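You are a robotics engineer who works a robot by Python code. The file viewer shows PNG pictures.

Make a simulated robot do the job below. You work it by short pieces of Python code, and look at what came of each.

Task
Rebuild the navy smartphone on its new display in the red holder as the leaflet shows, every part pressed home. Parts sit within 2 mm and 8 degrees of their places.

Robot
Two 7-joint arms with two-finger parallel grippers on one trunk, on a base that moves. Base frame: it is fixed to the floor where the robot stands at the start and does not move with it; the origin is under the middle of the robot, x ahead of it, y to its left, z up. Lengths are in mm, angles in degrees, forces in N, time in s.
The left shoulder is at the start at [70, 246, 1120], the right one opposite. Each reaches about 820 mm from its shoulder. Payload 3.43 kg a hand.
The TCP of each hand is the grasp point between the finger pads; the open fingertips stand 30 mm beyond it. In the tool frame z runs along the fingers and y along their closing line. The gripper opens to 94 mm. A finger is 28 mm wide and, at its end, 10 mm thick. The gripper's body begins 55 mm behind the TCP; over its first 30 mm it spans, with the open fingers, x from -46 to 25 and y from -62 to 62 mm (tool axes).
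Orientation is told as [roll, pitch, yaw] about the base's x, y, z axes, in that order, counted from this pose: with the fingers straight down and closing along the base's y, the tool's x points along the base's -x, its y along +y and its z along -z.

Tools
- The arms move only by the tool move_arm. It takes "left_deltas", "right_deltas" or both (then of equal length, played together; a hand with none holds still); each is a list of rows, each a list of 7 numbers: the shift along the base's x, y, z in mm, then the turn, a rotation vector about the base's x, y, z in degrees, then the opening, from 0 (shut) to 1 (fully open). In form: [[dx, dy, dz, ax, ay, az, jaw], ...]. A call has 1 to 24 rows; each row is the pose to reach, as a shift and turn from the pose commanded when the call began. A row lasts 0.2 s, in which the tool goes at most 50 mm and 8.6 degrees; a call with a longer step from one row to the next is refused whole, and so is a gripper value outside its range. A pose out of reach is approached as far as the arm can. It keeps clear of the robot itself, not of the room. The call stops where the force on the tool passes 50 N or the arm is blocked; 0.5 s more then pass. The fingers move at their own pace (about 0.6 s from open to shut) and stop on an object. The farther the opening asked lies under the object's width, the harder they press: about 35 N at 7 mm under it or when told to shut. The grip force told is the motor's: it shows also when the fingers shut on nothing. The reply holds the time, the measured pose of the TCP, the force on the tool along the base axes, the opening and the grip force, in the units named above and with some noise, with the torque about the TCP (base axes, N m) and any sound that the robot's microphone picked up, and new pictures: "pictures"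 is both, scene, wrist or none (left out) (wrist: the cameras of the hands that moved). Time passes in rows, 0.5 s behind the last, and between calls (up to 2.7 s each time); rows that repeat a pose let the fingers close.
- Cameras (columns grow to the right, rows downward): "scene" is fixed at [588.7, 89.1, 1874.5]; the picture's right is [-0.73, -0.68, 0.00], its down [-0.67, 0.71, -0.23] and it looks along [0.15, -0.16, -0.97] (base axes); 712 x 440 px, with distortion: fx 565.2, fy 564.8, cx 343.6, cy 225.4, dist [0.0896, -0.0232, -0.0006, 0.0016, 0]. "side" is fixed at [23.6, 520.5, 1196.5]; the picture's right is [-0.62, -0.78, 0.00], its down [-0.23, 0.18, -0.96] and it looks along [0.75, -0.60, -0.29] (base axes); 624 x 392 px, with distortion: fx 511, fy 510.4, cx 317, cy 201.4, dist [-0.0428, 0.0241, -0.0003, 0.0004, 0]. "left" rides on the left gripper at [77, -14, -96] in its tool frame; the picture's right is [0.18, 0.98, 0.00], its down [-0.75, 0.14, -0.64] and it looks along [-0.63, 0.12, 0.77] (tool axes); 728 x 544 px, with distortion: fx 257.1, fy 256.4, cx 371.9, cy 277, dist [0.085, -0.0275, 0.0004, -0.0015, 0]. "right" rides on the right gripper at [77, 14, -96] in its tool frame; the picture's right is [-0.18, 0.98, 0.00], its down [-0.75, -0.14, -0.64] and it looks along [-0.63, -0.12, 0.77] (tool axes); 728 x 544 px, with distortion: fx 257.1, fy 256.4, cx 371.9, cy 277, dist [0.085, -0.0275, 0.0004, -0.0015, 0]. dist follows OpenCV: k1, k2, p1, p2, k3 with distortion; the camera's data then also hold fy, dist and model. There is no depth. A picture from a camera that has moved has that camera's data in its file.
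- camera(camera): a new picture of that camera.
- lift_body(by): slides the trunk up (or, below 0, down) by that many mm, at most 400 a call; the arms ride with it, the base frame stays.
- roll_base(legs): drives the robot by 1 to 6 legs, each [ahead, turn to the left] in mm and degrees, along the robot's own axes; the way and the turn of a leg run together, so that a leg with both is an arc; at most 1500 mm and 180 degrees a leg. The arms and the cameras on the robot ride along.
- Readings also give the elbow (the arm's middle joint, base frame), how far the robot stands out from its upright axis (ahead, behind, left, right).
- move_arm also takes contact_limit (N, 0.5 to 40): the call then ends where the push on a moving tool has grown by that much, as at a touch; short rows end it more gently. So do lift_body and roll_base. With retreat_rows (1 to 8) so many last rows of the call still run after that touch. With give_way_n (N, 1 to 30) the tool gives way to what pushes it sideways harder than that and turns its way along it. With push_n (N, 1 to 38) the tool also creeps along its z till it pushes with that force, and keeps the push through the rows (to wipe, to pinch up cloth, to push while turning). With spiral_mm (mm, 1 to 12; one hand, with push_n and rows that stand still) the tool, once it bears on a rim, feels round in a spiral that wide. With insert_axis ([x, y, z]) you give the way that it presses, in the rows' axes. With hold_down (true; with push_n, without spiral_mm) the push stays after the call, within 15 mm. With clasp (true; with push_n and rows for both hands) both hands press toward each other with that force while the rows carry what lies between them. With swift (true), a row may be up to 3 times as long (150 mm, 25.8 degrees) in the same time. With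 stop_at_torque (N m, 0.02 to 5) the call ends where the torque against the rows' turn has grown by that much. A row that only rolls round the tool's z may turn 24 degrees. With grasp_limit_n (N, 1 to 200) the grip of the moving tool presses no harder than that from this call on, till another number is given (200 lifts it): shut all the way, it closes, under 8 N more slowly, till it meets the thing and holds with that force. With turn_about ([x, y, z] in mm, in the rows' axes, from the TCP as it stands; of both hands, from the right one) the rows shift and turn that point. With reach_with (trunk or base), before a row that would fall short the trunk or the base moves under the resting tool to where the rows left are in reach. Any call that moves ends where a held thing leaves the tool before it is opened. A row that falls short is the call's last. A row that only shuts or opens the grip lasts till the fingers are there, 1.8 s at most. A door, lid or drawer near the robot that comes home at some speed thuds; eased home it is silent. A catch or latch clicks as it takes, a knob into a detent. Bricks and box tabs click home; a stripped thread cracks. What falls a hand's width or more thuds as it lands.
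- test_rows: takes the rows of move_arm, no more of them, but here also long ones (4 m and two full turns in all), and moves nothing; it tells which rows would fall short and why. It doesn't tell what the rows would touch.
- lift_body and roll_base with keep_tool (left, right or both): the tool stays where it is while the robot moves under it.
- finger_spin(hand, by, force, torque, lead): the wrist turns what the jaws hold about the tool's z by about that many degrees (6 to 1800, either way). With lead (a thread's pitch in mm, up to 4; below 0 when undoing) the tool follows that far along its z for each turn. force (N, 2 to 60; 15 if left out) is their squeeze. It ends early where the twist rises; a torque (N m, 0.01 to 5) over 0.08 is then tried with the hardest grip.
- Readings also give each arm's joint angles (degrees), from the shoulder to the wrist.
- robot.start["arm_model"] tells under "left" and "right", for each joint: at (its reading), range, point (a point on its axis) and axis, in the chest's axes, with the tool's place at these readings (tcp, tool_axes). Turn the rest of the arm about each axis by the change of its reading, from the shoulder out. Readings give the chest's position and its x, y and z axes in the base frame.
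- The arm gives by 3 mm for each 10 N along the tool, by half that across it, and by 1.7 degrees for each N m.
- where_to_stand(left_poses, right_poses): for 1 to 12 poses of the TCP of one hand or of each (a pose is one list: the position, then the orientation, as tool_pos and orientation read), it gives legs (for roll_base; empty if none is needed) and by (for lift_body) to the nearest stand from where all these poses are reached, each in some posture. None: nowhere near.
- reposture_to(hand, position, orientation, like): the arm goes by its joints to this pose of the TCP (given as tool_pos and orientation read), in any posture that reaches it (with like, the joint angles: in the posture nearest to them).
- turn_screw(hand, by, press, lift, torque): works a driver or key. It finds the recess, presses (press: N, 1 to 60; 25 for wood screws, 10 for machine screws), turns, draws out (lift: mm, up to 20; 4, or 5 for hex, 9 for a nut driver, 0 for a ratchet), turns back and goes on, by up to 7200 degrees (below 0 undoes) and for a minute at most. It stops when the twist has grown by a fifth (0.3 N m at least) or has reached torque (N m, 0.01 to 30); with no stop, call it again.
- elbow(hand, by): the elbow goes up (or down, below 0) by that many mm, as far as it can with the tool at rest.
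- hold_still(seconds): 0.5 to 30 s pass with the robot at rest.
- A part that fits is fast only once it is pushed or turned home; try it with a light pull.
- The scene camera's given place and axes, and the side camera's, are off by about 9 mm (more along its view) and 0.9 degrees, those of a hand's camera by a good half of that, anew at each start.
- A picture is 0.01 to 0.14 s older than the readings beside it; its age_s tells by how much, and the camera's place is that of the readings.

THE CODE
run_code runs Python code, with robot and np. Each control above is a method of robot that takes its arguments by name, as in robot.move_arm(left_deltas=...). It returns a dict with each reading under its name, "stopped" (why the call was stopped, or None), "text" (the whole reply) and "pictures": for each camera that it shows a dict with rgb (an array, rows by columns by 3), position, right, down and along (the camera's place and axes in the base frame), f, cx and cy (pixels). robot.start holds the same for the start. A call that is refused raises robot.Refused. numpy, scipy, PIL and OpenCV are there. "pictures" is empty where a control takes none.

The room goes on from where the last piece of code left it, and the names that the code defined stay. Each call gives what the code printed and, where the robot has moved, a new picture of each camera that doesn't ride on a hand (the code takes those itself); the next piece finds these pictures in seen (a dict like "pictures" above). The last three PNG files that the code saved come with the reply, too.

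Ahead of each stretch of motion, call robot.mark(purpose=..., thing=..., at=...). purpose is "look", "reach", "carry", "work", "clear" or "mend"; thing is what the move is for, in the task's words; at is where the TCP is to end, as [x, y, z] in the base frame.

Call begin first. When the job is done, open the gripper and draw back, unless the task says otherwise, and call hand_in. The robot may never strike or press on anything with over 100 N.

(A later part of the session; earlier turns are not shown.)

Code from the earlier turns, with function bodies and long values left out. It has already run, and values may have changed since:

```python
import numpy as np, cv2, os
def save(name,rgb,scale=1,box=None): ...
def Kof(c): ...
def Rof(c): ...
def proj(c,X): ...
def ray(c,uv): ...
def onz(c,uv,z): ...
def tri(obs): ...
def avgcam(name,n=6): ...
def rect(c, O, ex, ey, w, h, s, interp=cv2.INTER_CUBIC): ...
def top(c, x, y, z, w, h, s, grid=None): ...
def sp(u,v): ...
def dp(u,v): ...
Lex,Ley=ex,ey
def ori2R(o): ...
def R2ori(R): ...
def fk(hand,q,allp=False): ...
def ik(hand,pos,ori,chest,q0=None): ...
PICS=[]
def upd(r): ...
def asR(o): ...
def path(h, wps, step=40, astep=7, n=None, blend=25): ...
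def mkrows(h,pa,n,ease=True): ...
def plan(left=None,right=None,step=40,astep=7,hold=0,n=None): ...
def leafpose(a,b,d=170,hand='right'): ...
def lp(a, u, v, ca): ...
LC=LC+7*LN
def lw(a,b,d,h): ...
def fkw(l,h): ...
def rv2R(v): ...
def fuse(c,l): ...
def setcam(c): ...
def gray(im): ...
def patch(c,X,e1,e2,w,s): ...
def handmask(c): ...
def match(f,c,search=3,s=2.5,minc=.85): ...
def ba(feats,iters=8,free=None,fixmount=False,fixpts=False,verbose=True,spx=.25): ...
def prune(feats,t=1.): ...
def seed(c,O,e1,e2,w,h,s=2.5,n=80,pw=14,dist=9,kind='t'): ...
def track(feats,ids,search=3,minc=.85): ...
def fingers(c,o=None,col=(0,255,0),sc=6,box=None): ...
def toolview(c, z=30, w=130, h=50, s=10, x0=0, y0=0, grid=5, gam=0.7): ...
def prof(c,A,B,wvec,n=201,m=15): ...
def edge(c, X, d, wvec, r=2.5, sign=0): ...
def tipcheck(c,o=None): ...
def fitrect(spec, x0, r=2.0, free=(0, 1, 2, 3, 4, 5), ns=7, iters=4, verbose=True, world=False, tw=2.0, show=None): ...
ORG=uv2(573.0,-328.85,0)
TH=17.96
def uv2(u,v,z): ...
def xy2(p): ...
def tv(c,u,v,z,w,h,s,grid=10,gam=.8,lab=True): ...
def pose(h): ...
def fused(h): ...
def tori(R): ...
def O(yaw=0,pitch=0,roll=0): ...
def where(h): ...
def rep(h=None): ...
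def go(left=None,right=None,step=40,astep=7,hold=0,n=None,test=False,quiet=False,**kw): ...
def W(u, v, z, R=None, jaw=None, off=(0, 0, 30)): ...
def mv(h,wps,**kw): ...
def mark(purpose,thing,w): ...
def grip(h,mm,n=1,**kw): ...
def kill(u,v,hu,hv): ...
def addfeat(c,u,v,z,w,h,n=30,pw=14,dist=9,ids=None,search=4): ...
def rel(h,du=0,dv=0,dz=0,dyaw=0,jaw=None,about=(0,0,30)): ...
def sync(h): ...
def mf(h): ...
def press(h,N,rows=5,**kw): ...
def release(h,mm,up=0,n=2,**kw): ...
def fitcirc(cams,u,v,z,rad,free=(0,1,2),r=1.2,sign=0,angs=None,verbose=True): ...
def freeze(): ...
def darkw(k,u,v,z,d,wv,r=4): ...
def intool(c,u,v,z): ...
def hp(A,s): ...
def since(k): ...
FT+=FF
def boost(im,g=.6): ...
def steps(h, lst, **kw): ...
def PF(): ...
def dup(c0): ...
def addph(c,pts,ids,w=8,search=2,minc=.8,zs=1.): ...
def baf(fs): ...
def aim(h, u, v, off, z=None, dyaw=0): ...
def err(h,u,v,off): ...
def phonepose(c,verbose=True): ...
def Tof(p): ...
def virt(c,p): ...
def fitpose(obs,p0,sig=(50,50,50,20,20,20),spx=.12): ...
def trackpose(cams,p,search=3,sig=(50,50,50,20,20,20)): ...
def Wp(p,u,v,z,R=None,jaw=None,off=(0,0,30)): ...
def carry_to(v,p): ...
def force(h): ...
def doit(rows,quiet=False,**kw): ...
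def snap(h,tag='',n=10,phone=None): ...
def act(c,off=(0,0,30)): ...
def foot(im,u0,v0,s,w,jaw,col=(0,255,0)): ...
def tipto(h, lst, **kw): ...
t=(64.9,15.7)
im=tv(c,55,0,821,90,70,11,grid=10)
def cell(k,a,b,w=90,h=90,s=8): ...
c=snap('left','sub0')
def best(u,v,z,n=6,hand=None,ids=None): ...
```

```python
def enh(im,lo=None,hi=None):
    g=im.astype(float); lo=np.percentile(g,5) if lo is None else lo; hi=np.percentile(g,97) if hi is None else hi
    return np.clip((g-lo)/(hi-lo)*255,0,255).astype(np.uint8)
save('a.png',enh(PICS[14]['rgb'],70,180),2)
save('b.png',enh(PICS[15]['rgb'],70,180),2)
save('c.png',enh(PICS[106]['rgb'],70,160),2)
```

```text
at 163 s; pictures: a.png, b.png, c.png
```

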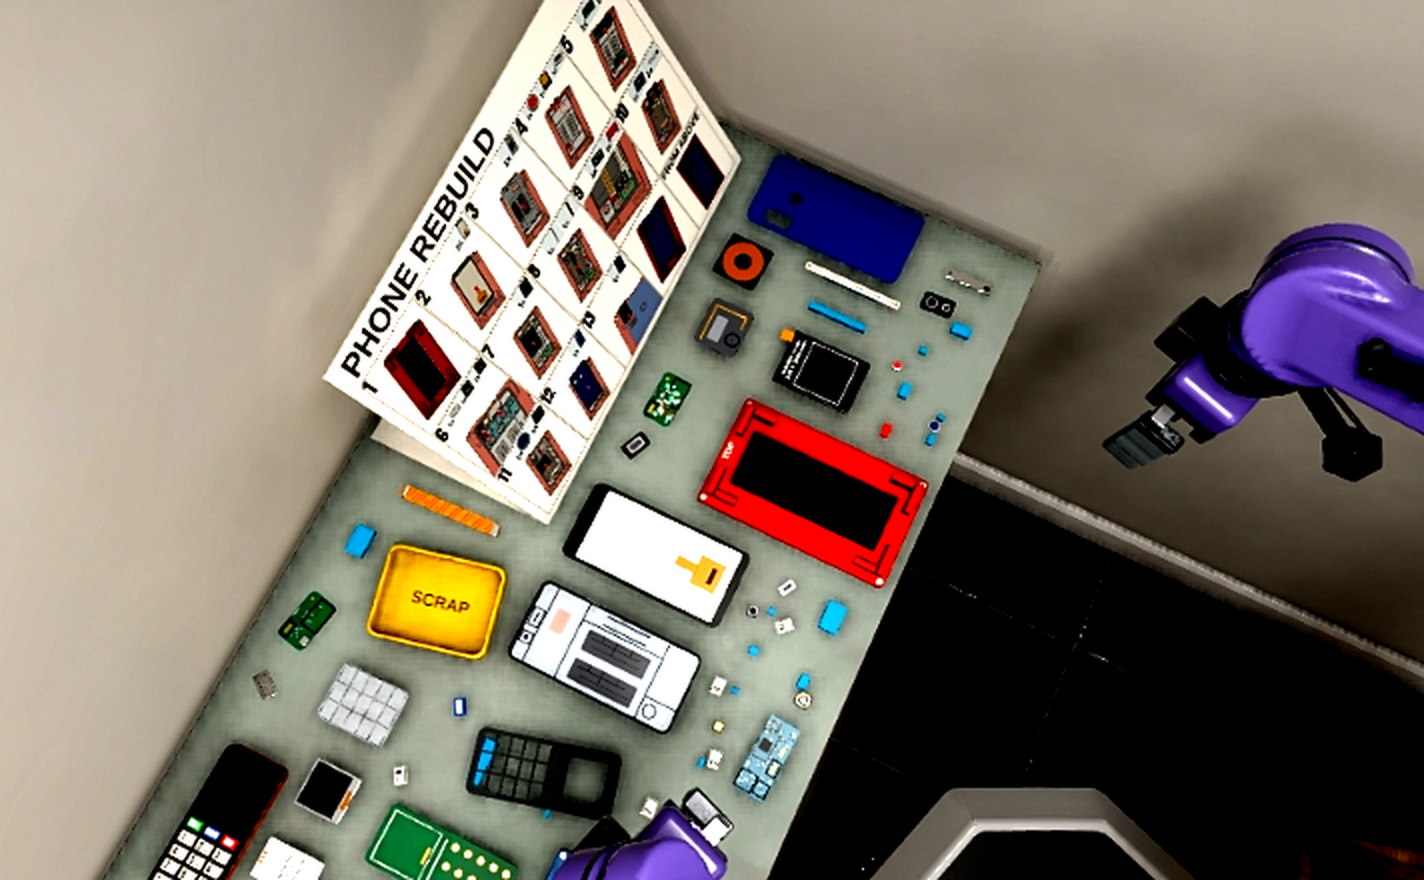

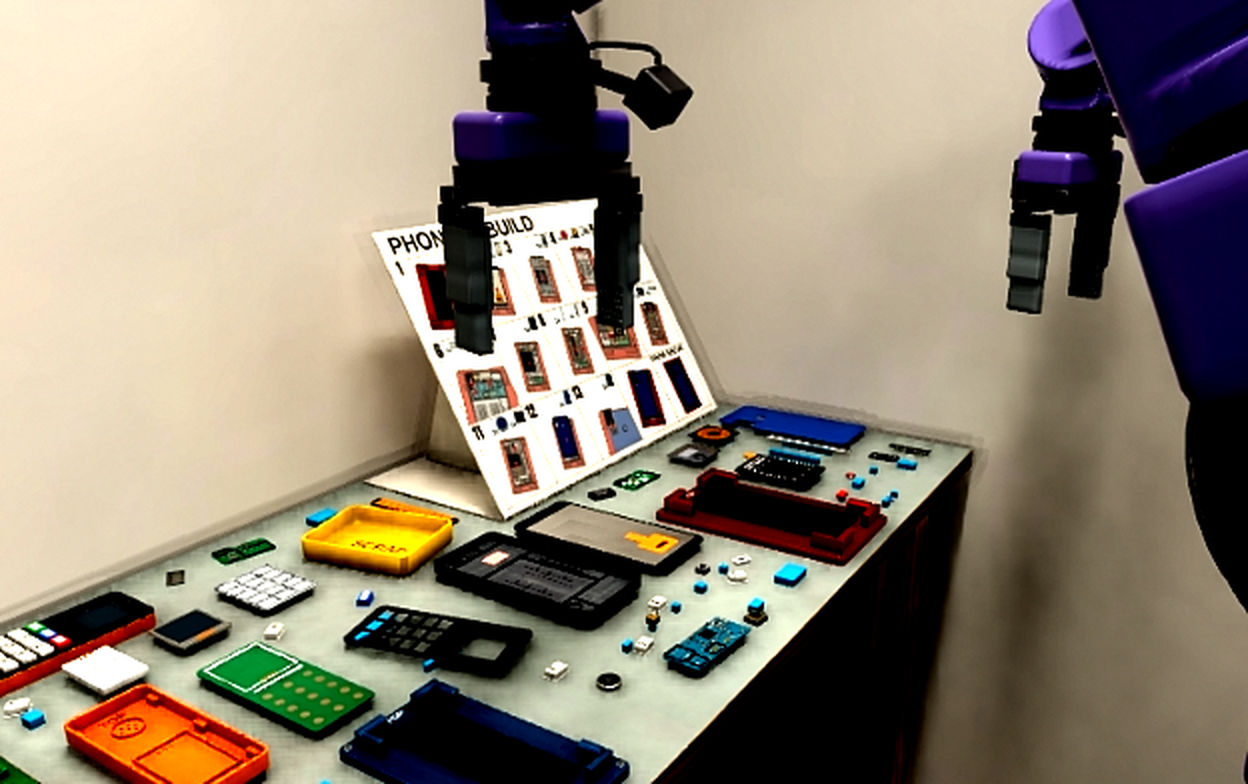

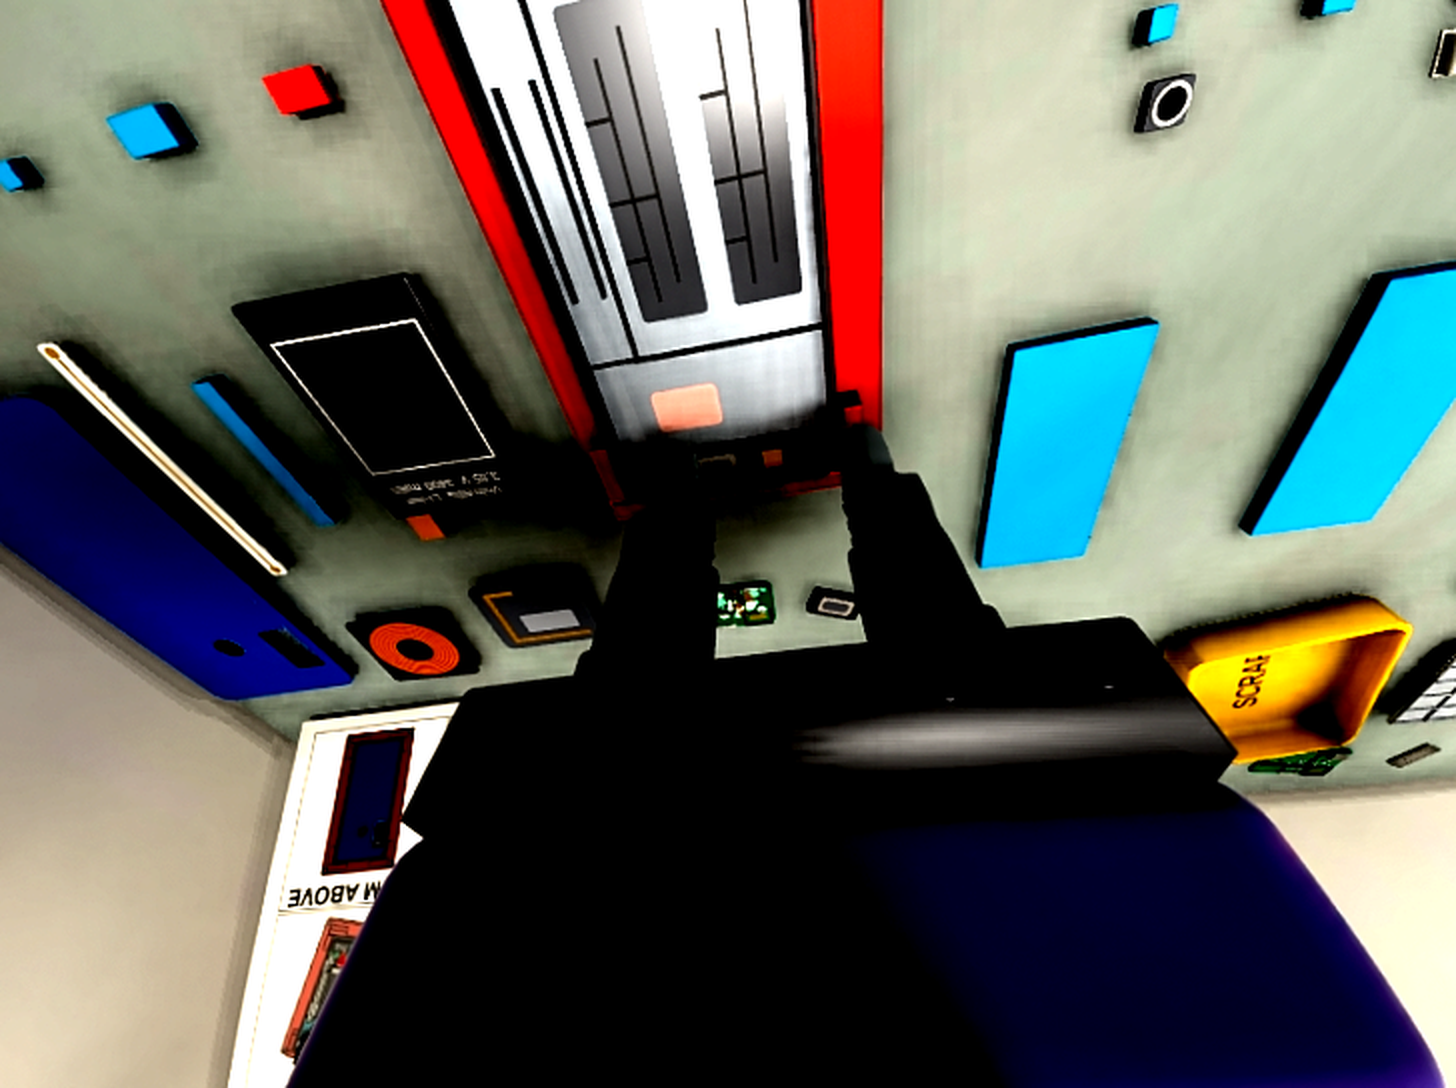

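```python
sc,sd=PICS[14],PICS[15]
for px in [(490,242),(600,291),(700,336)]: print(xy2(onz(sc,px,0)).round(1))
for px in [(520,131),(365,62)]: print('table right edge',xy2(onz(sc,px,800.9)).round(1))
for px in [(180,217),(60,428)]: print('table back edge',xy2(onz(sc,px,800.9)).round(1))
g=seen['side']['rgb'].astype(float).mean(2)
g2=PICS[15]['rgb'].astype(float).mean(2)
print(g[5:60,285:315].mean(0).round(0))
save('a.png',enh(seen['side']['rgb'],90,170),4,(230,0,400,130))
for x in (296,298,300):
    d=ray(sd,(x,10))[0]; C=xy2(sd['position']); D=xy2(d+ORG)
    print(x,[(v,round(C[0]+(v-C[1])/D[1]*D[0],1)) for v in(-320,-330,-340)])
```

```text
[[-262.9 -313.5    0. ]]
[[-640.4 -319.3    0. ]]
[[-960.5 -322.2    0. ]]
table right edge [[-105.4 -310.5  800.9]]
table right edge [[ 236.  -311.2  800.9]]
table back edge [[413.2 140.4 800.9]]
table back edge [[407.  558.3 800.9]]
[56. 55. 54. 52. 49. 45. 43. 43. 42. 42. 44. 44. 43. 41. 39. 40. 39. 39. 40. 40. 39. 38. 37. 37. 37. 37. 37. 36. 36. 36.]
296 [(-320, np.float64(421.3)), (-330, np.float64(428.3)), (-340, np.float64(435.3))]
298 [(-320, np.float64(415.0)), (-330, np.float64(422.0)), (-340, np.float64(428.9))]
300 [(-320, np.float64(408.8)), (-330, np.float64(415.7)), (-340, np.float64(422.6))]
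at 163 s; pictures: a.png
```

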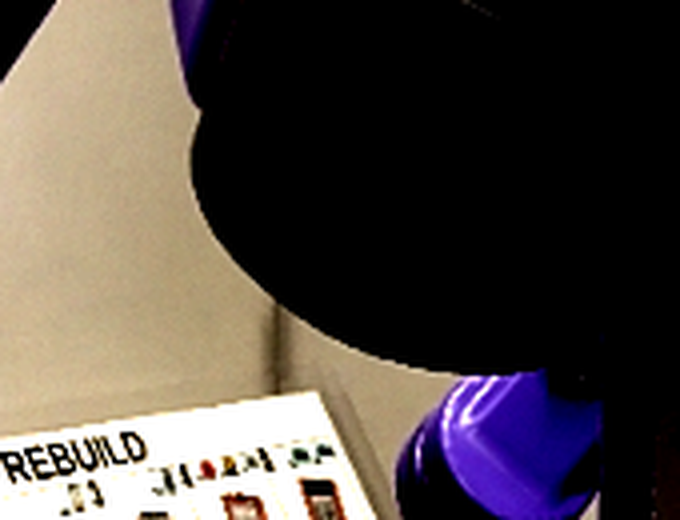

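```python
RS=O(-11,-17)
wl=[W(335,330,850,RS,24)]
wr=[W(50,-40,880,O(0),60),W(20,-150,880,O(0),68)]
go(left=wl,right=wr,test=True)
go(left=wl+[W(372,330,806,RS,20)],test=True)
go(left=wl+[W(372,330,806,RS,20),W(340,330,870,RS,20),W(100,200,880,O(-5,-17),20),W(-64,5,840,O(0,-17),20),W(-64,5,825,O(0,-17),20)],step=60,test=True)
rep()
```

```text
{'left_deltas': 7, 'right_deltas': 7} every row is in reach
{'left_deltas': 6} every row is in reach
{'left_deltas': 16} every row is in reach
left tip [250.71 299.73 905.27] ori [-0.01 -0.08 -0.  ] | read tip [251.59 299.19 905.15] F [ 0.6  0.2 -0.4] T [0.01 0.02 0.  ] open 59.7 grip 0.3 q [129, -16, -21, 103, -147, 45, 155] elb [26, 269, 1371]
right tip [ 64.91  15.58 849.61] ori [ 0.03 -0.06 -0.12] | read tip [ 65.77  14.63 849.99] F [ 0.7 -0.1  0. ] T [ 0.01  0.02 -0.04] open 40.0 grip 0.0 q [113, 3, 39, 97, -50, -48, 57] elb [-124, -129, 1309]
  t 162.7 stopped: None chest z 1217.1 ["right joints allow a turn about the tool's z of: [130.0, -250.0]"]
at 163 s; pictures: scene, side
```

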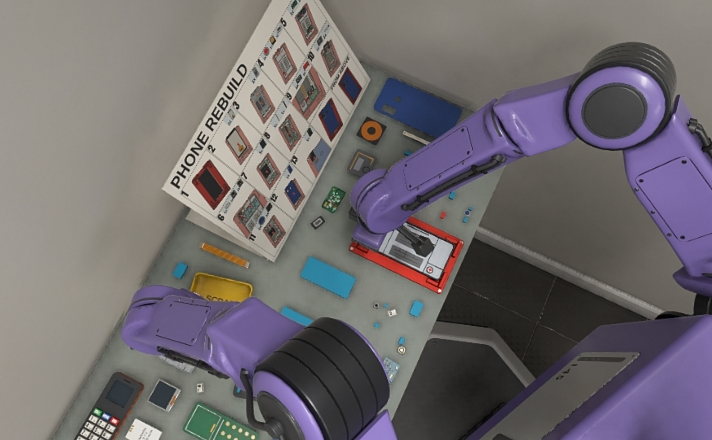

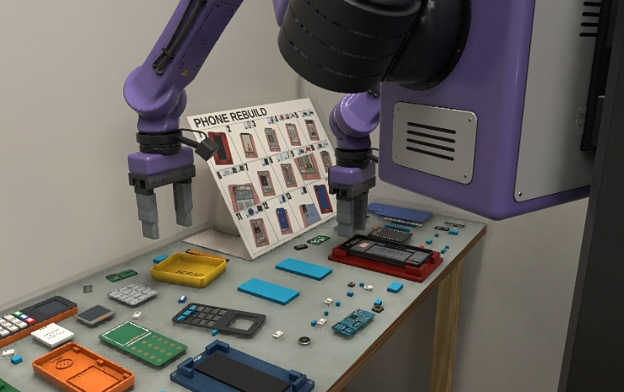

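```python
p,R=pose('left'); cs=dict(PICS[15]); im=cv2.resize(seen['side']['rgb'],None,fx=4,fy=4,interpolation=cv2.INTER_CUBIC)
for z in (-55,-85,-115,-150,-200,-240):
    pts=np.array([[x,y,z] for x,y in((-46,55),(25,55),(25,-55),(-46,-55))]) if z>-120 else np.array([[50*np.cos(a),50*np.sin(a),z] for a in np.radians(np.arange(0,360,15))])
    q=proj(cs,p+pts@R.T)*4+1.5; cv2.polylines(im,[q.round().astype(np.int32)],True,(0,255,0),1)
save('a.png',im,1,(400,100,1000,1000))
mark('reach','sub-board',wl[-1])
r=go(left=wl,right=wr)
c=snap('left','sub1'); c2=snap('right','wait1')
save('b.png',tv(c,365,325,802,110,80,10))
save('c.png',c['rgb'],1.8)
```

```text
left tip [335.24 329.91 849.87] ori [  0.01 -16.98 -11.01] | read tip [336.4  329.49 849.24] F [-0.4 -0.6 -0.5] T [0.02 0.02 0.  ] open 23.5 grip 0.0 q [120, 1, -16, 95, -133, 17, 135] elb [91, 327, 1342]
  t 164.9 stopped: None chest z 1216.8 ["left joints allow a turn about the tool's z of: [330.0, -60.0]", "right joints allow a turn about the tool's z of: [200.0, -220.0]"]
right tip [  20.13 -150.05  880.23] ori [0.02 0.   0.03] | read tip [  20.56 -150.15  880.96] F [0.2 0.8 0.9] T [ 0.02 -0.01  0.01] open 67.7 grip 0.0 q [121, 29, 30, 105, -52, -52, 38] elb [-211, -228, 1329]
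  t 164.9 stopped: None chest z 1216.8 ["left joints allow a turn about the tool's z of: [330.0, -60.0]", "right joints allow a turn about the tool's z of: [200.0, -220.0]"]
pic 108 FEW FEATURES 0
   tip [336.32 329.83 849.44] ori [  0.06 -16.87 -11.02]
   cmd tip [335.96 329.84 849.6 ] ori [  0.02 -16.95 -11.01] g 0.65
pic 109 right wait1 table feat 35 med 0.06 d [-1.02  0.55 -0.49] [0.   0.05 0.03] vs est [-0.68  0.38 -0.14]
   tip [  19.43 -149.58  880.09] ori [0.2  0.05 0.26]
   cmd tip [  19.55 -149.7   880.11] ori [0.08 0.02 0.1 ] g 0.85
at 165 s; pictures: scene, side, a.png, b.png, c.png
```

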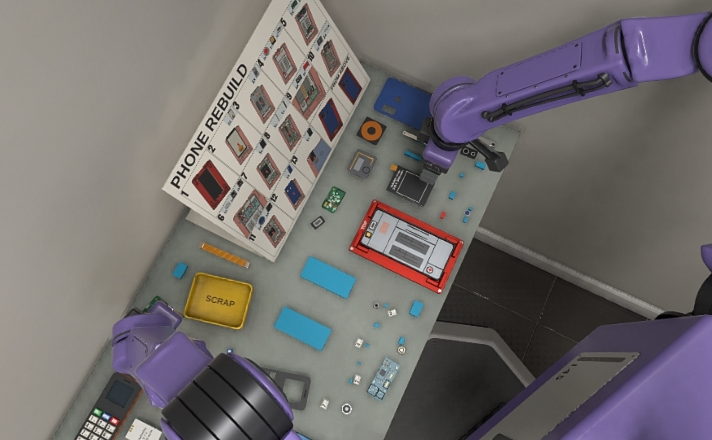

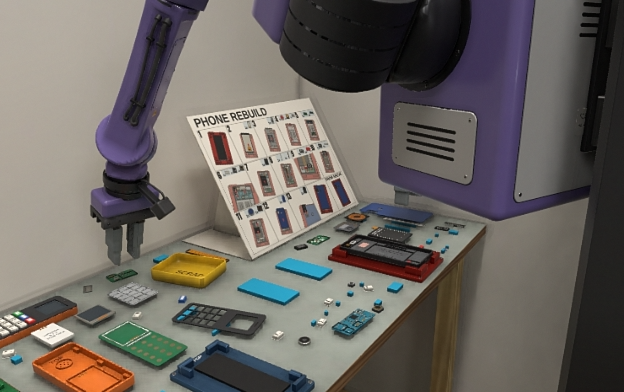

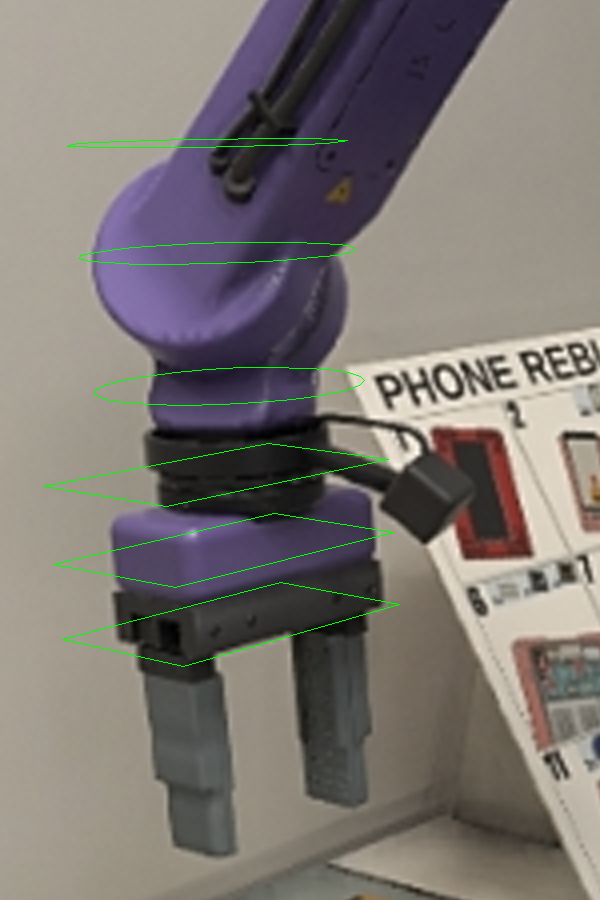

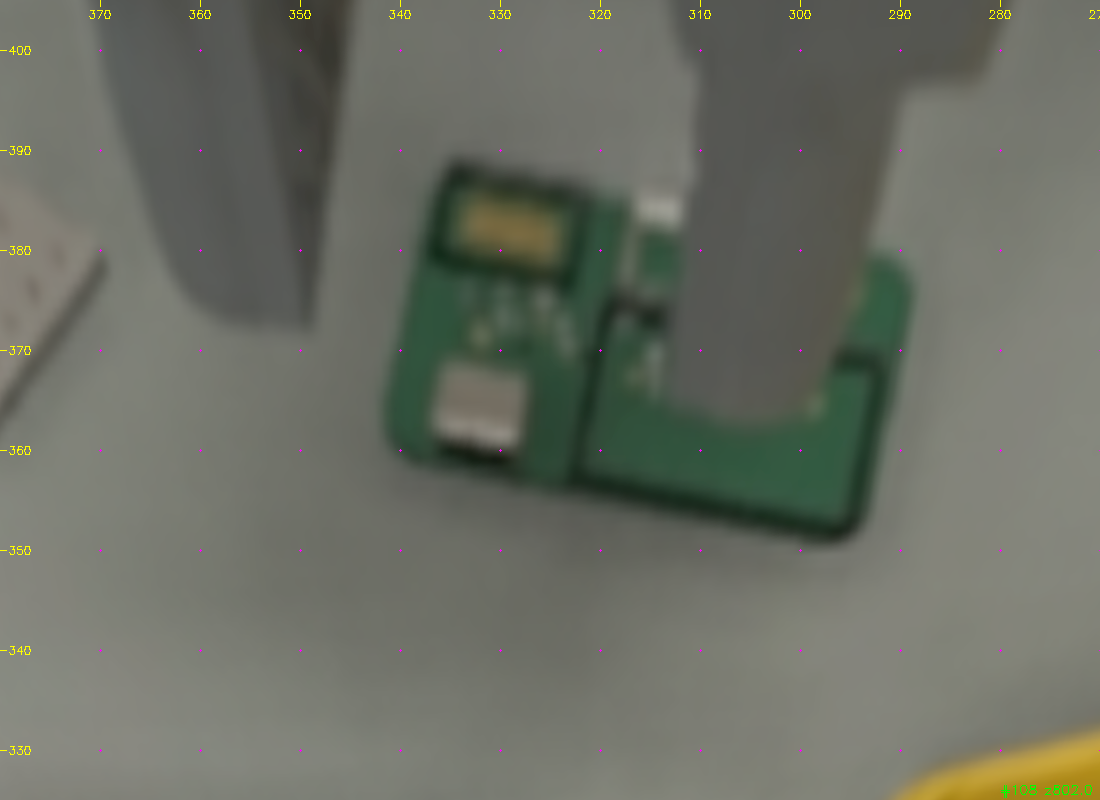

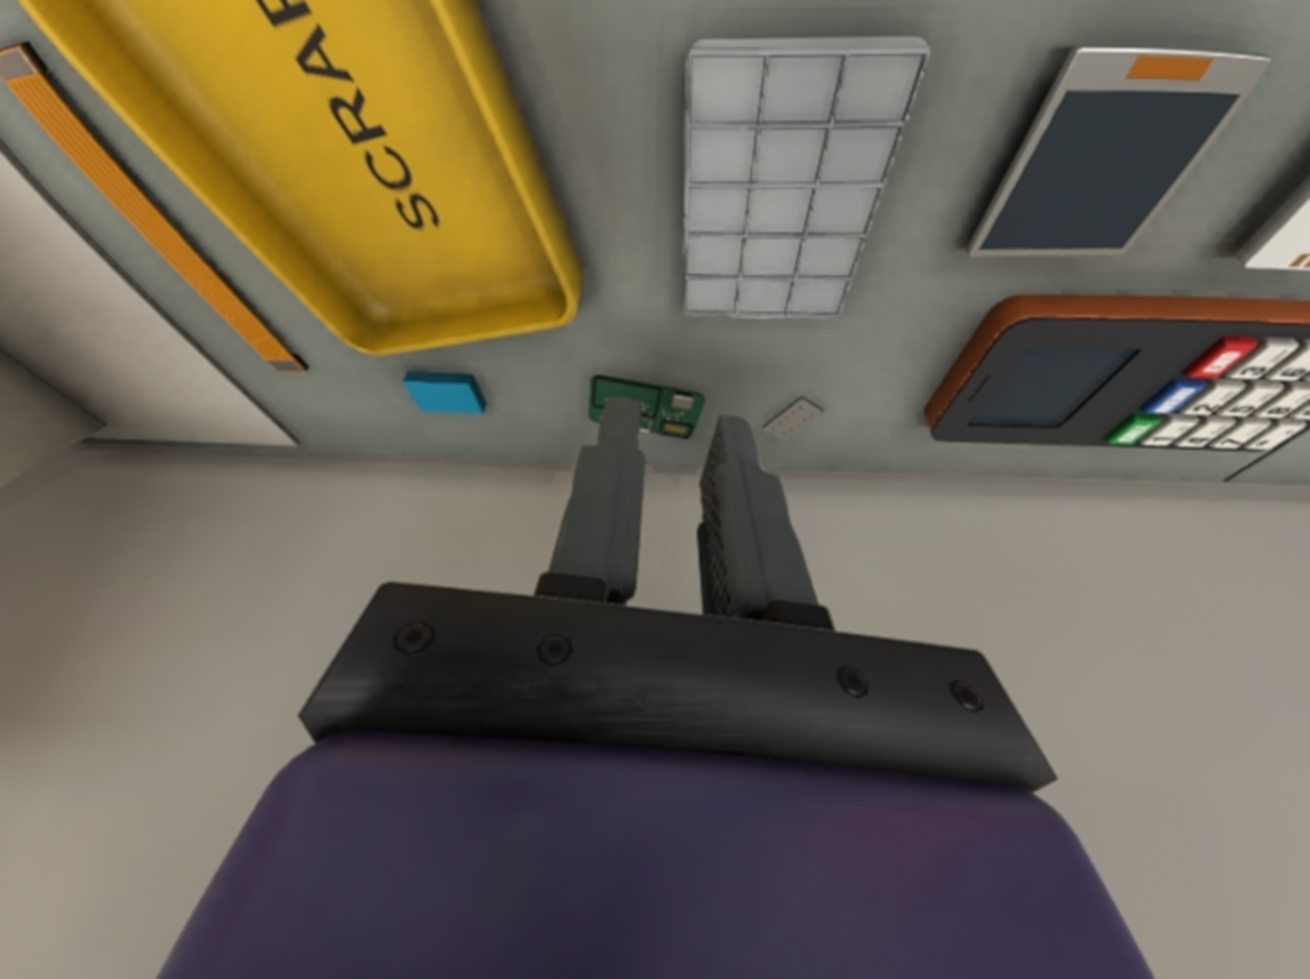

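```python
n1=addfeat(PICS[107],290,358,805,50,70,n=10,pw=14,dist=10,ids=[100,107,108],search=4)
n2=addfeat(PICS[107],368,315,802.5,60,40,n=10,pw=9,dist=6,ids=[100,107,108],search=4)
n3=addfeat(PICS[107],290,430,804,60,70,n=8,pw=14,dist=10,ids=[100,107,108],search=4)
n4=addfeat(PICS[107],300,165,802,30,120,n=4,pw=16,dist=10,ids=[100,107,108],search=4)
n5=addfeat(PICS[107],280,250,802,30,60,n=6,pw=14,dist=10,ids=[100,107,108],search=4)
for n in (n1,n2,n3,n4,n5): print([(xy2(f['X']).round(1).tolist(),list(f['obs'])) for f in n])
```

```text
[([418.7, 381.7, 612.8], [107, 100]), ([275.4, 336.9, 808.1], [107, 100]), ([264.7, 336.7, 807.4], [107, 100])]
[([357.9, 329.2, 805.6], [107, 100, 108]), ([421.8, 342.7, 745.3], [107, 100])]
[([265.1, 424.7, 801.9], [107, 100, 108]), ([292.0, 452.9, 807.2], [107, 100])]
[]
[]
at 165 s; pictures: none, as the robot has not moved
```

```python
bad=[id(f) for n in (n1,n2,n3,n4,n5) for f in n]
FT[:]=[f for f in FT if id(f) not in bad]
def rv(c,u,v,yaw,z,w,h,s,gam=.8,grid=5):
    a=np.radians(TH+yaw); e1=np.array([np.cos(a),np.sin(a),0]); e2=np.array([-e1[1],e1[0],0])
    c=PICS[c] if isinstance(c,(int,np.integer)) else c
    im=rect(c,uv2(u,v,z),-e2,-e1,w,h,s); im=(255*(im/255.)**gam).astype(np.uint8); H,W_=im.shape[:2]
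    if grid:
        for gy in np.arange(np.ceil(-w/2/grid)*grid,w/2,grid):
            x=int(round(W_/2-gy*s-.5)); cv2.putText(im,'%d'%gy,(x-8,12),0,.36,(255,255,0),1)
            for gx in np.arange(np.ceil(-h/2/grid)*grid,h/2,grid): cv2.circle(im,(x,int(round(H/2-gx*s-.5))),1,(255,0,255) if gx and gy else (0,255,0),-1)
        for gx in np.arange(np.ceil(-h/2/grid)*grid,h/2,grid): cv2.putText(im,'%d'%gx,(2,int(H/2-gx*s+4)),0,.36,(255,255,0),1)
    cv2.putText(im,'#%d z%.1f'%(c['id'],z),(W_-100,H-6),0,.45,(0,255,0),1)
    return im
x=fitrect([(108,'L',-10,3,0),(108,'R',3,9,0),(108,'B',-20,6,0),(107,'L',-10,3,0),(107,'R',3,9,0),(107,'T',-19,-8,0)],[368.8,315,-11,14.8,24,801.9],free=(0,1,2,3,4),r=1.5)
SB=x.copy()
save('a.png',np.vstack([rv(108,*x[:3],801.9,64,42,14),rv(107,*x[:3],801.9,64,42,14)]))
save('b.png',np.hstack([tv(PICS[k],165,-17,801.9,50,60,10) for k in (109,31,14)]))
```

```text
u 368.81 v 315.15 yaw -11.84 L 28.80 W 49.76 z 801.90 | 108L 0.17~0.04 108R -0.07~0.04 108B -0.02~0.13 107L -0.15~0.05 107R 0.16~0.13 107T 0.01~0.04
at 165 s; pictures: a.png, b.png
```

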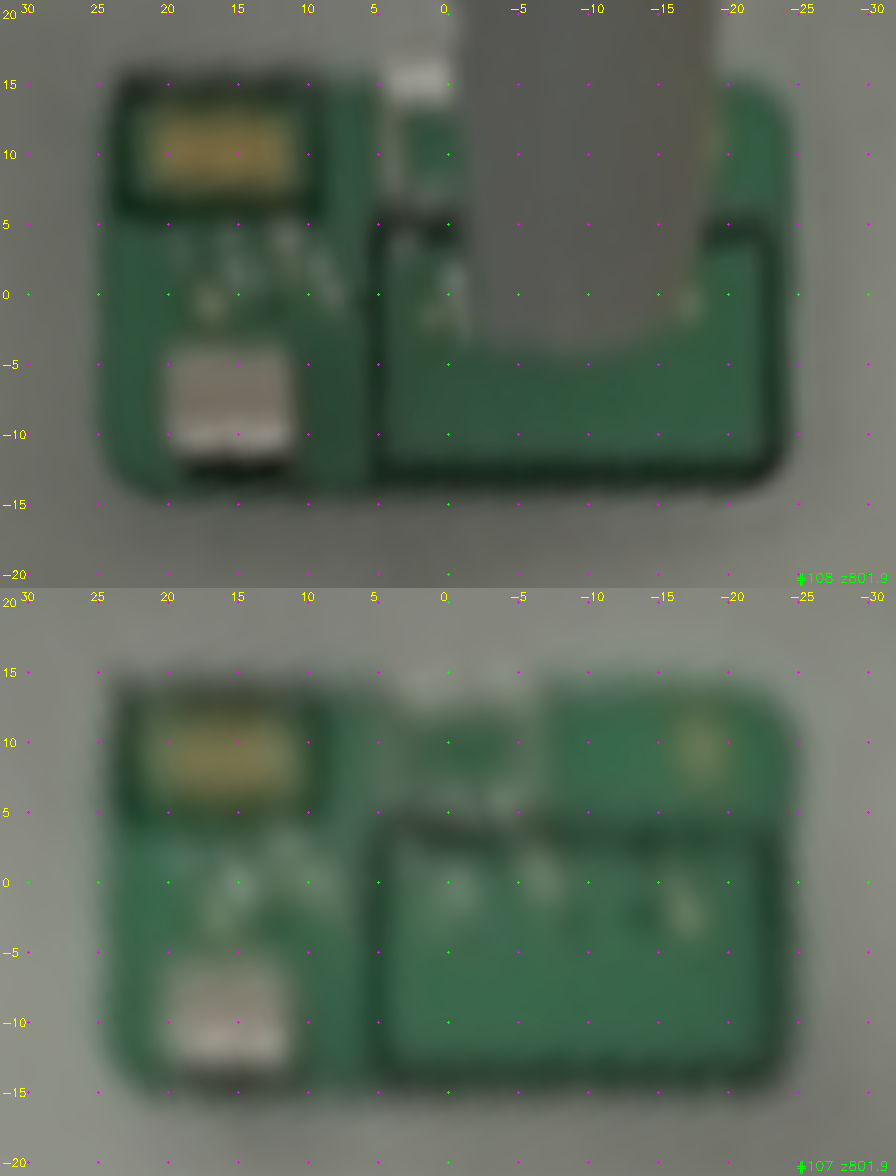

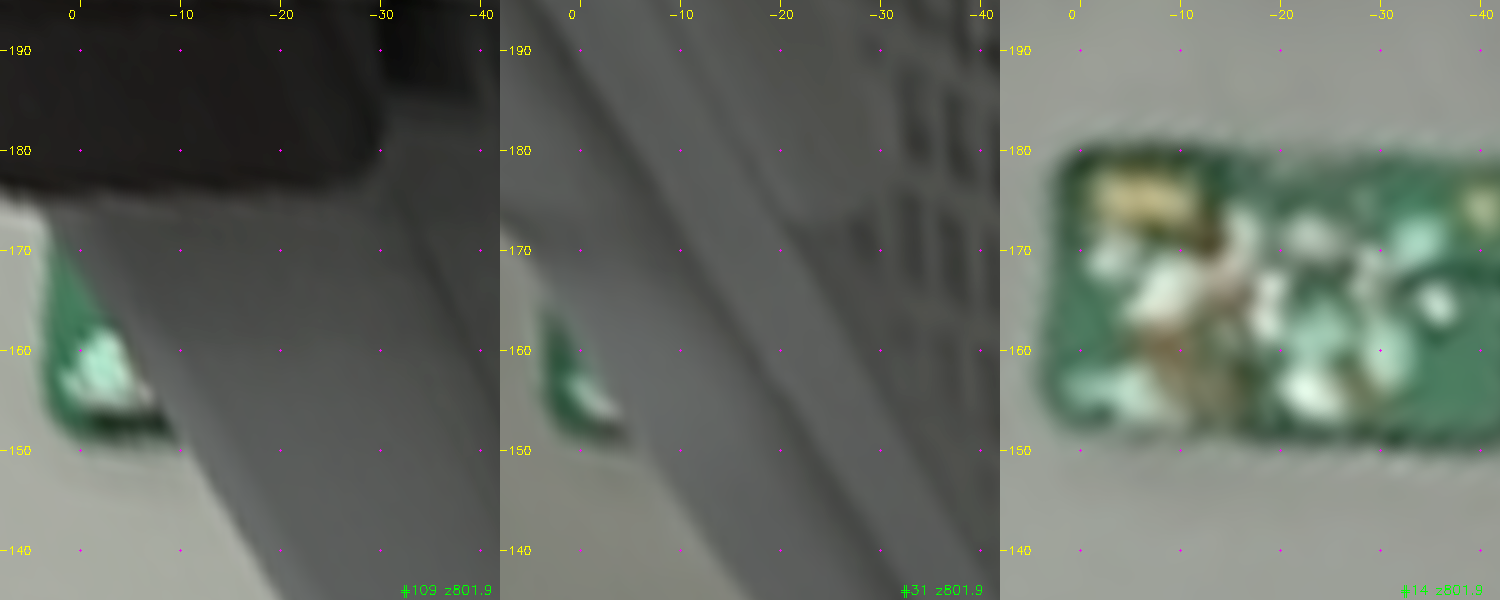

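```python
def bpt(x,a,b):
    t=np.radians(x[2]); return x[0]+a*np.cos(t)-b*np.sin(t), x[1]+a*np.sin(t)+b*np.cos(t)
cn=(14,0,30)
RS=O(SB[2],-12)
g=bpt(SB,-12.6,15.6)
w=W(*g,810,RS,16,off=cn)
mark('reach','sub-board',W(*g,802,RS,16,off=cn))
r=mv('left',[W(g[0]-8,g[1],828,RS,18,off=cn),w],step=20)
c=snap('left','sub2')
print('corner',act(c,cn),g)
save('a.png',rv(c,*SB[:3],801.9,64,42,16))
save('b.png',c['rgb'],4,(280,170,480,320))
```

```text
left tip [373.07 330.14 812.93] ori [ -0.02 -12.02 -11.84] | read tip [372.92 329.71 813.12] F [ 0.1 -0.7 -0.2] T [-0.04  0.01  0.02] open 16.4 grip 0.1 q [107, -2, -24, 77, -138, 32, 138] elb [101, 312, 1274]
  t 166.7 stopped: None chest z 1216.8 ["left joints allow a turn about the tool's z of: [330.0, -50.0]"]
pic 110 FEW FEATURES 0
   tip [372.93 329.69 812.93] ori [ -0.21 -12.2  -11.88]
   cmd tip [372.99 329.95 812.93] ori [ -0.08 -12.07 -11.86] g 0.48
corner [359.54 332.51 809.97] (np.float64(359.6805713659245), np.float64(333.0011404658975))
at 167 s; pictures: scene, side, a.png, b.png
```

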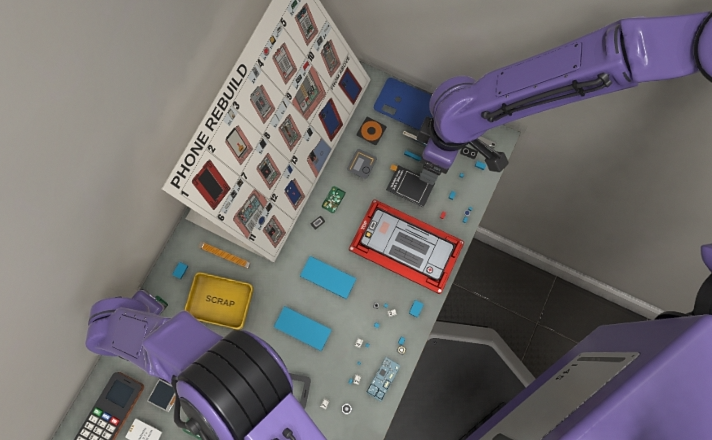

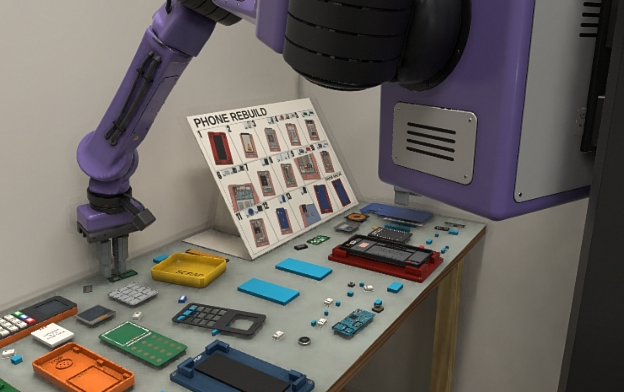

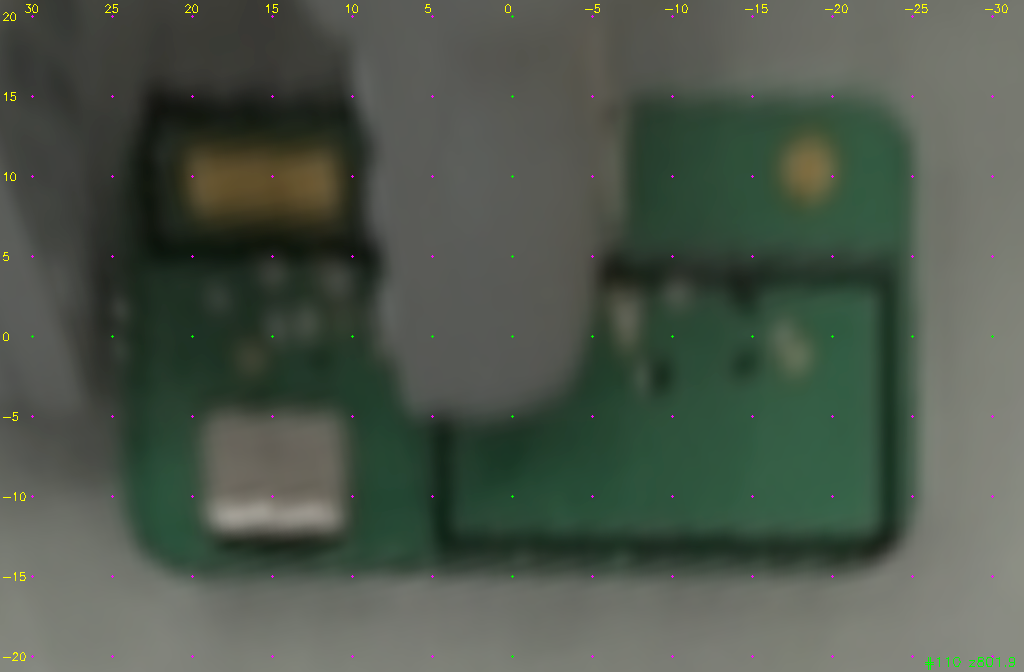

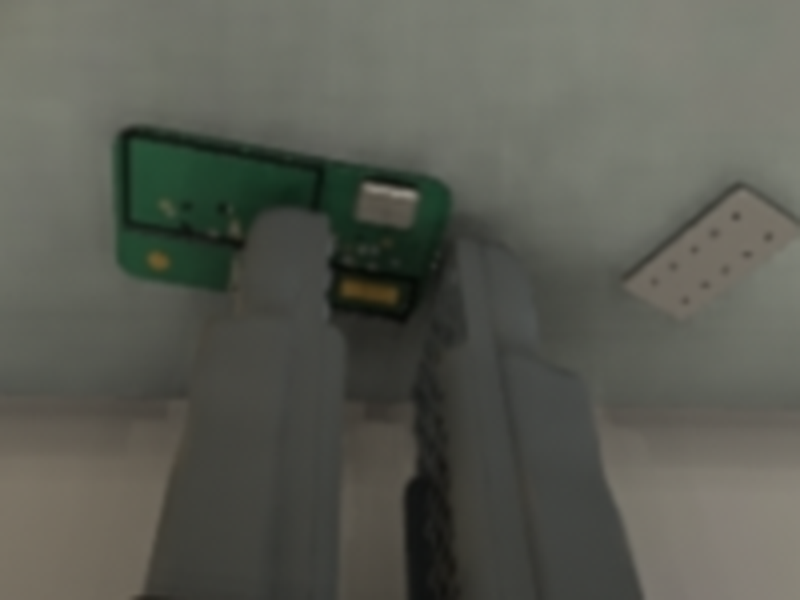

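```python
x=fitrect([(c,'L',-10,-3,0),(c,'R',-9,9,0),(c,'B',-19,19,0),(c,'T',-19,-9,0)],SB,free=(0,1,2,3,4),r=1.3)
print(intool(c,x[0],x[1],801.9))
w=rel('left',dv=-.1,dz=-9,jaw=14)
r=mv('left',[rel('left',dz=-5,jaw=14),rel('left',dz=-7,jaw=14),w],n=8,contact_limit=2)
c=snap('left','sub3'); print('corner',act(c,cn))
save('a.png',rv(c,*x[:3],801.9,64,42,16))
```

```text
u 368.69 v 314.86 yaw -11.30 L 29.85 W 49.51 z 801.90 | 110L 0.02~0.05 110R -0.01~0.10 110B -0.02~0.07 110T -0.01~0.05
[  3.4  -15.35  40.61]
left tip [373.97 329.25 806.09] ori [ -0.17 -12.17 -11.89] | read tip [373.98 329.23 806.09] F [-0.6 -0.1  0.2] T [ 0.02 -0.02  0.01] open 14.2 grip 0.0 q [106, -2, -24, 76, -138, 32, 138] elb [105, 313, 1270]
  t 168.9 stopped: stopped in row 8 (left hand): the force on the tool changed by as much as was asked; the commanded pose now lies on the row's line, as far along as the tool got chest z 1216.7 ["left joints allow a turn about the tool's z of: [330.0, -50.0]", "stopped in row 8 (left hand): the force on the tool changed by as much as was asked; the commanded pose now lies on the row's line, as far along as the tool got"]
pic 111 FEW FEATURES 0
   tip [373.64 329.35 806.02] ori [ -0.23 -12.21 -11.88]
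   cmd tip [373.67 329.36 806.02] ori [ -0.19 -12.18 -11.89] g 0.90
corner [360.25 332.17 803.06]
at 169 s; pictures: scene, side, a.png
```

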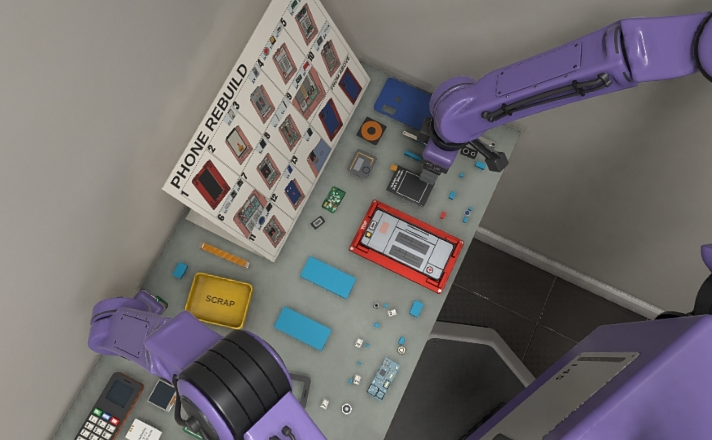

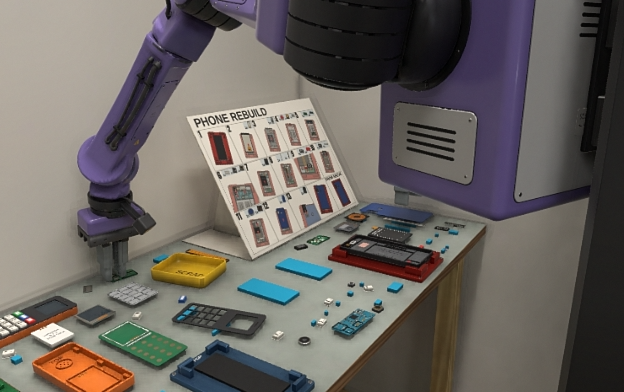

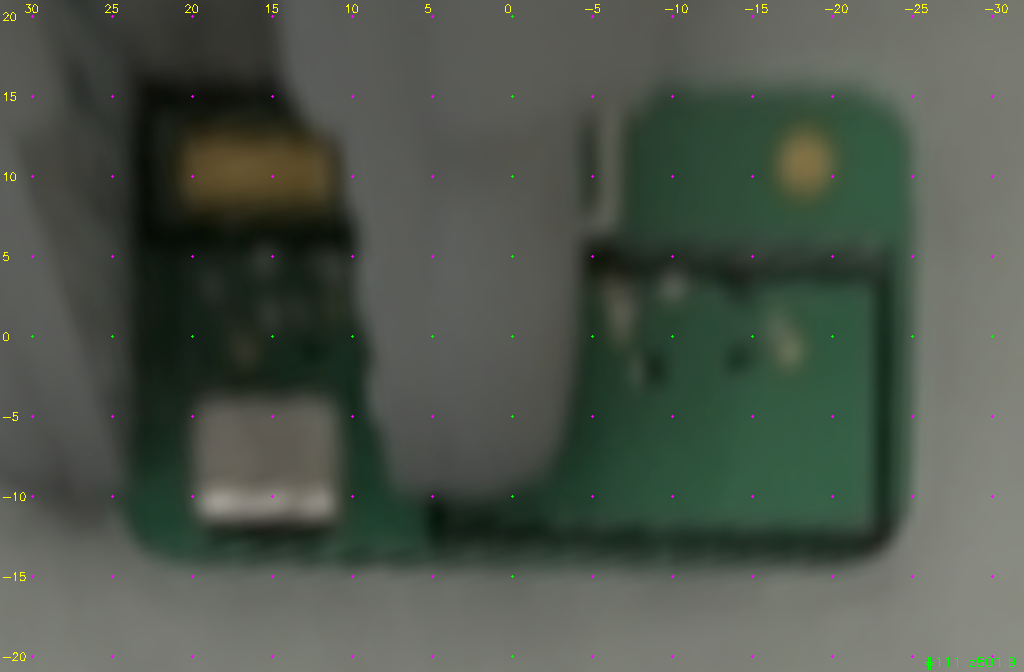

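```python
r=steps('left',[(-.4,.1,-.6,14),(-.5,.1,-1.1,14),(-.5,.1,-1.1,14),(-.5,.1,-1.1,14)])
print(mf('left'),[k for k in r if 'mean' in k])
c=snap('left','sub4'); print('corner',act(c,cn))
x2=fitrect([(c,'L',-12,-9,0),(c,'R',-9,9,0),(c,'B',-19,19,0),(c,'T',-19,-11,0)],x,free=(0,1,2),r=1.3); print(intool(c,x2[0],x2[1],801.9))
save('a.png',rv(c,*x2[:3],801.9,64,42,16))
print(r['text'])
```

```text
left tip [373.13 329.43 804.89] ori [ -0.19 -12.18 -11.89] | read tip [372.86 329.3  805.47] F [1.4 0.9 2.6] T [-0.03  0.02  0.01] open 14.1 grip 0.0 q [106, -2, -24, 76, -138, 32, 138] elb [105, 313, 1270]
  t 169.7 stopped: None chest z 1216.8 ["left joints allow a turn about the tool's z of: [330.0, -50.0]"]
[0.31 0.49 2.54] ['left_mean force', 'right_mean force']
pic 112 FEW FEATURES 0
   tip [372.8  329.1  805.77] ori [ -0.18 -12.26 -11.88]
   cmd tip [373.06 329.35 804.88] ori [ -0.19 -12.18 -11.89] g 0.14
corner [359.41 331.92 802.79]
u 368.11 v 314.23 yaw -10.87 L 29.85 W 49.51 z 801.90 | 112L -0.17~0.13 112R -0.13~0.11 112B 0.01~0.10 112T 0.01~0.04
[  2.31 -15.51  33.5 ]
time_s: 169.7
left_tool_pos: [890.4, 280.5, 834.0]
left_orientation: [-0.2, -12.2, 6.1]
left_contact_force: [1.0, 1.3, 2.6]
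left_mean force: [0.14, 0.56, 2.54]
left_ft_torque: [-0.03, 0.01, 0.01]
left_opening: 14.1
left_grip_force: 0.0
left_joint angles: [105.8, -1.6, -23.6, 76.0, -137.5, 31.8, 138.3]
left_elbow: [647.2, 183.1, 1270.2]
right_tool_pos: [709.9, -282.4, 910.6]
right_orientation: [0.2, 0.1, 18.2]
right_contact_force: [0.5, -0.4, 0.4]
right_mean force: [0.16, 0.17, 0.19]
right_ft_torque: [-0.02, 0.03, -0.02]
right_opening: 67.7
right_grip_force: 0.1
right_joint angles: [121.1, 29.1, 30.2, 104.6, -52.5, -52.3, 38.4]
right_elbow: [512.3, -429.3, 1330.9]
left joints allow a turn about the tool's z of: [330.0, -50.0]
trunk travel left (down, up): [-796.0, 44.0]
robot x, y, heading: [258.5, -19.3, -7.9]
stands out: [619.0, 272.0, 433.0, 451.0]
chest position: [260.5, -18.5, 1216.8]
chest axes: [[0.9905, -0.1375, 0.0001], [0.1375, 0.9905, 0.0001], [-0.0001, -0.0001, 1.0]]
at 170 s; pictures: scene, side, a.png
```

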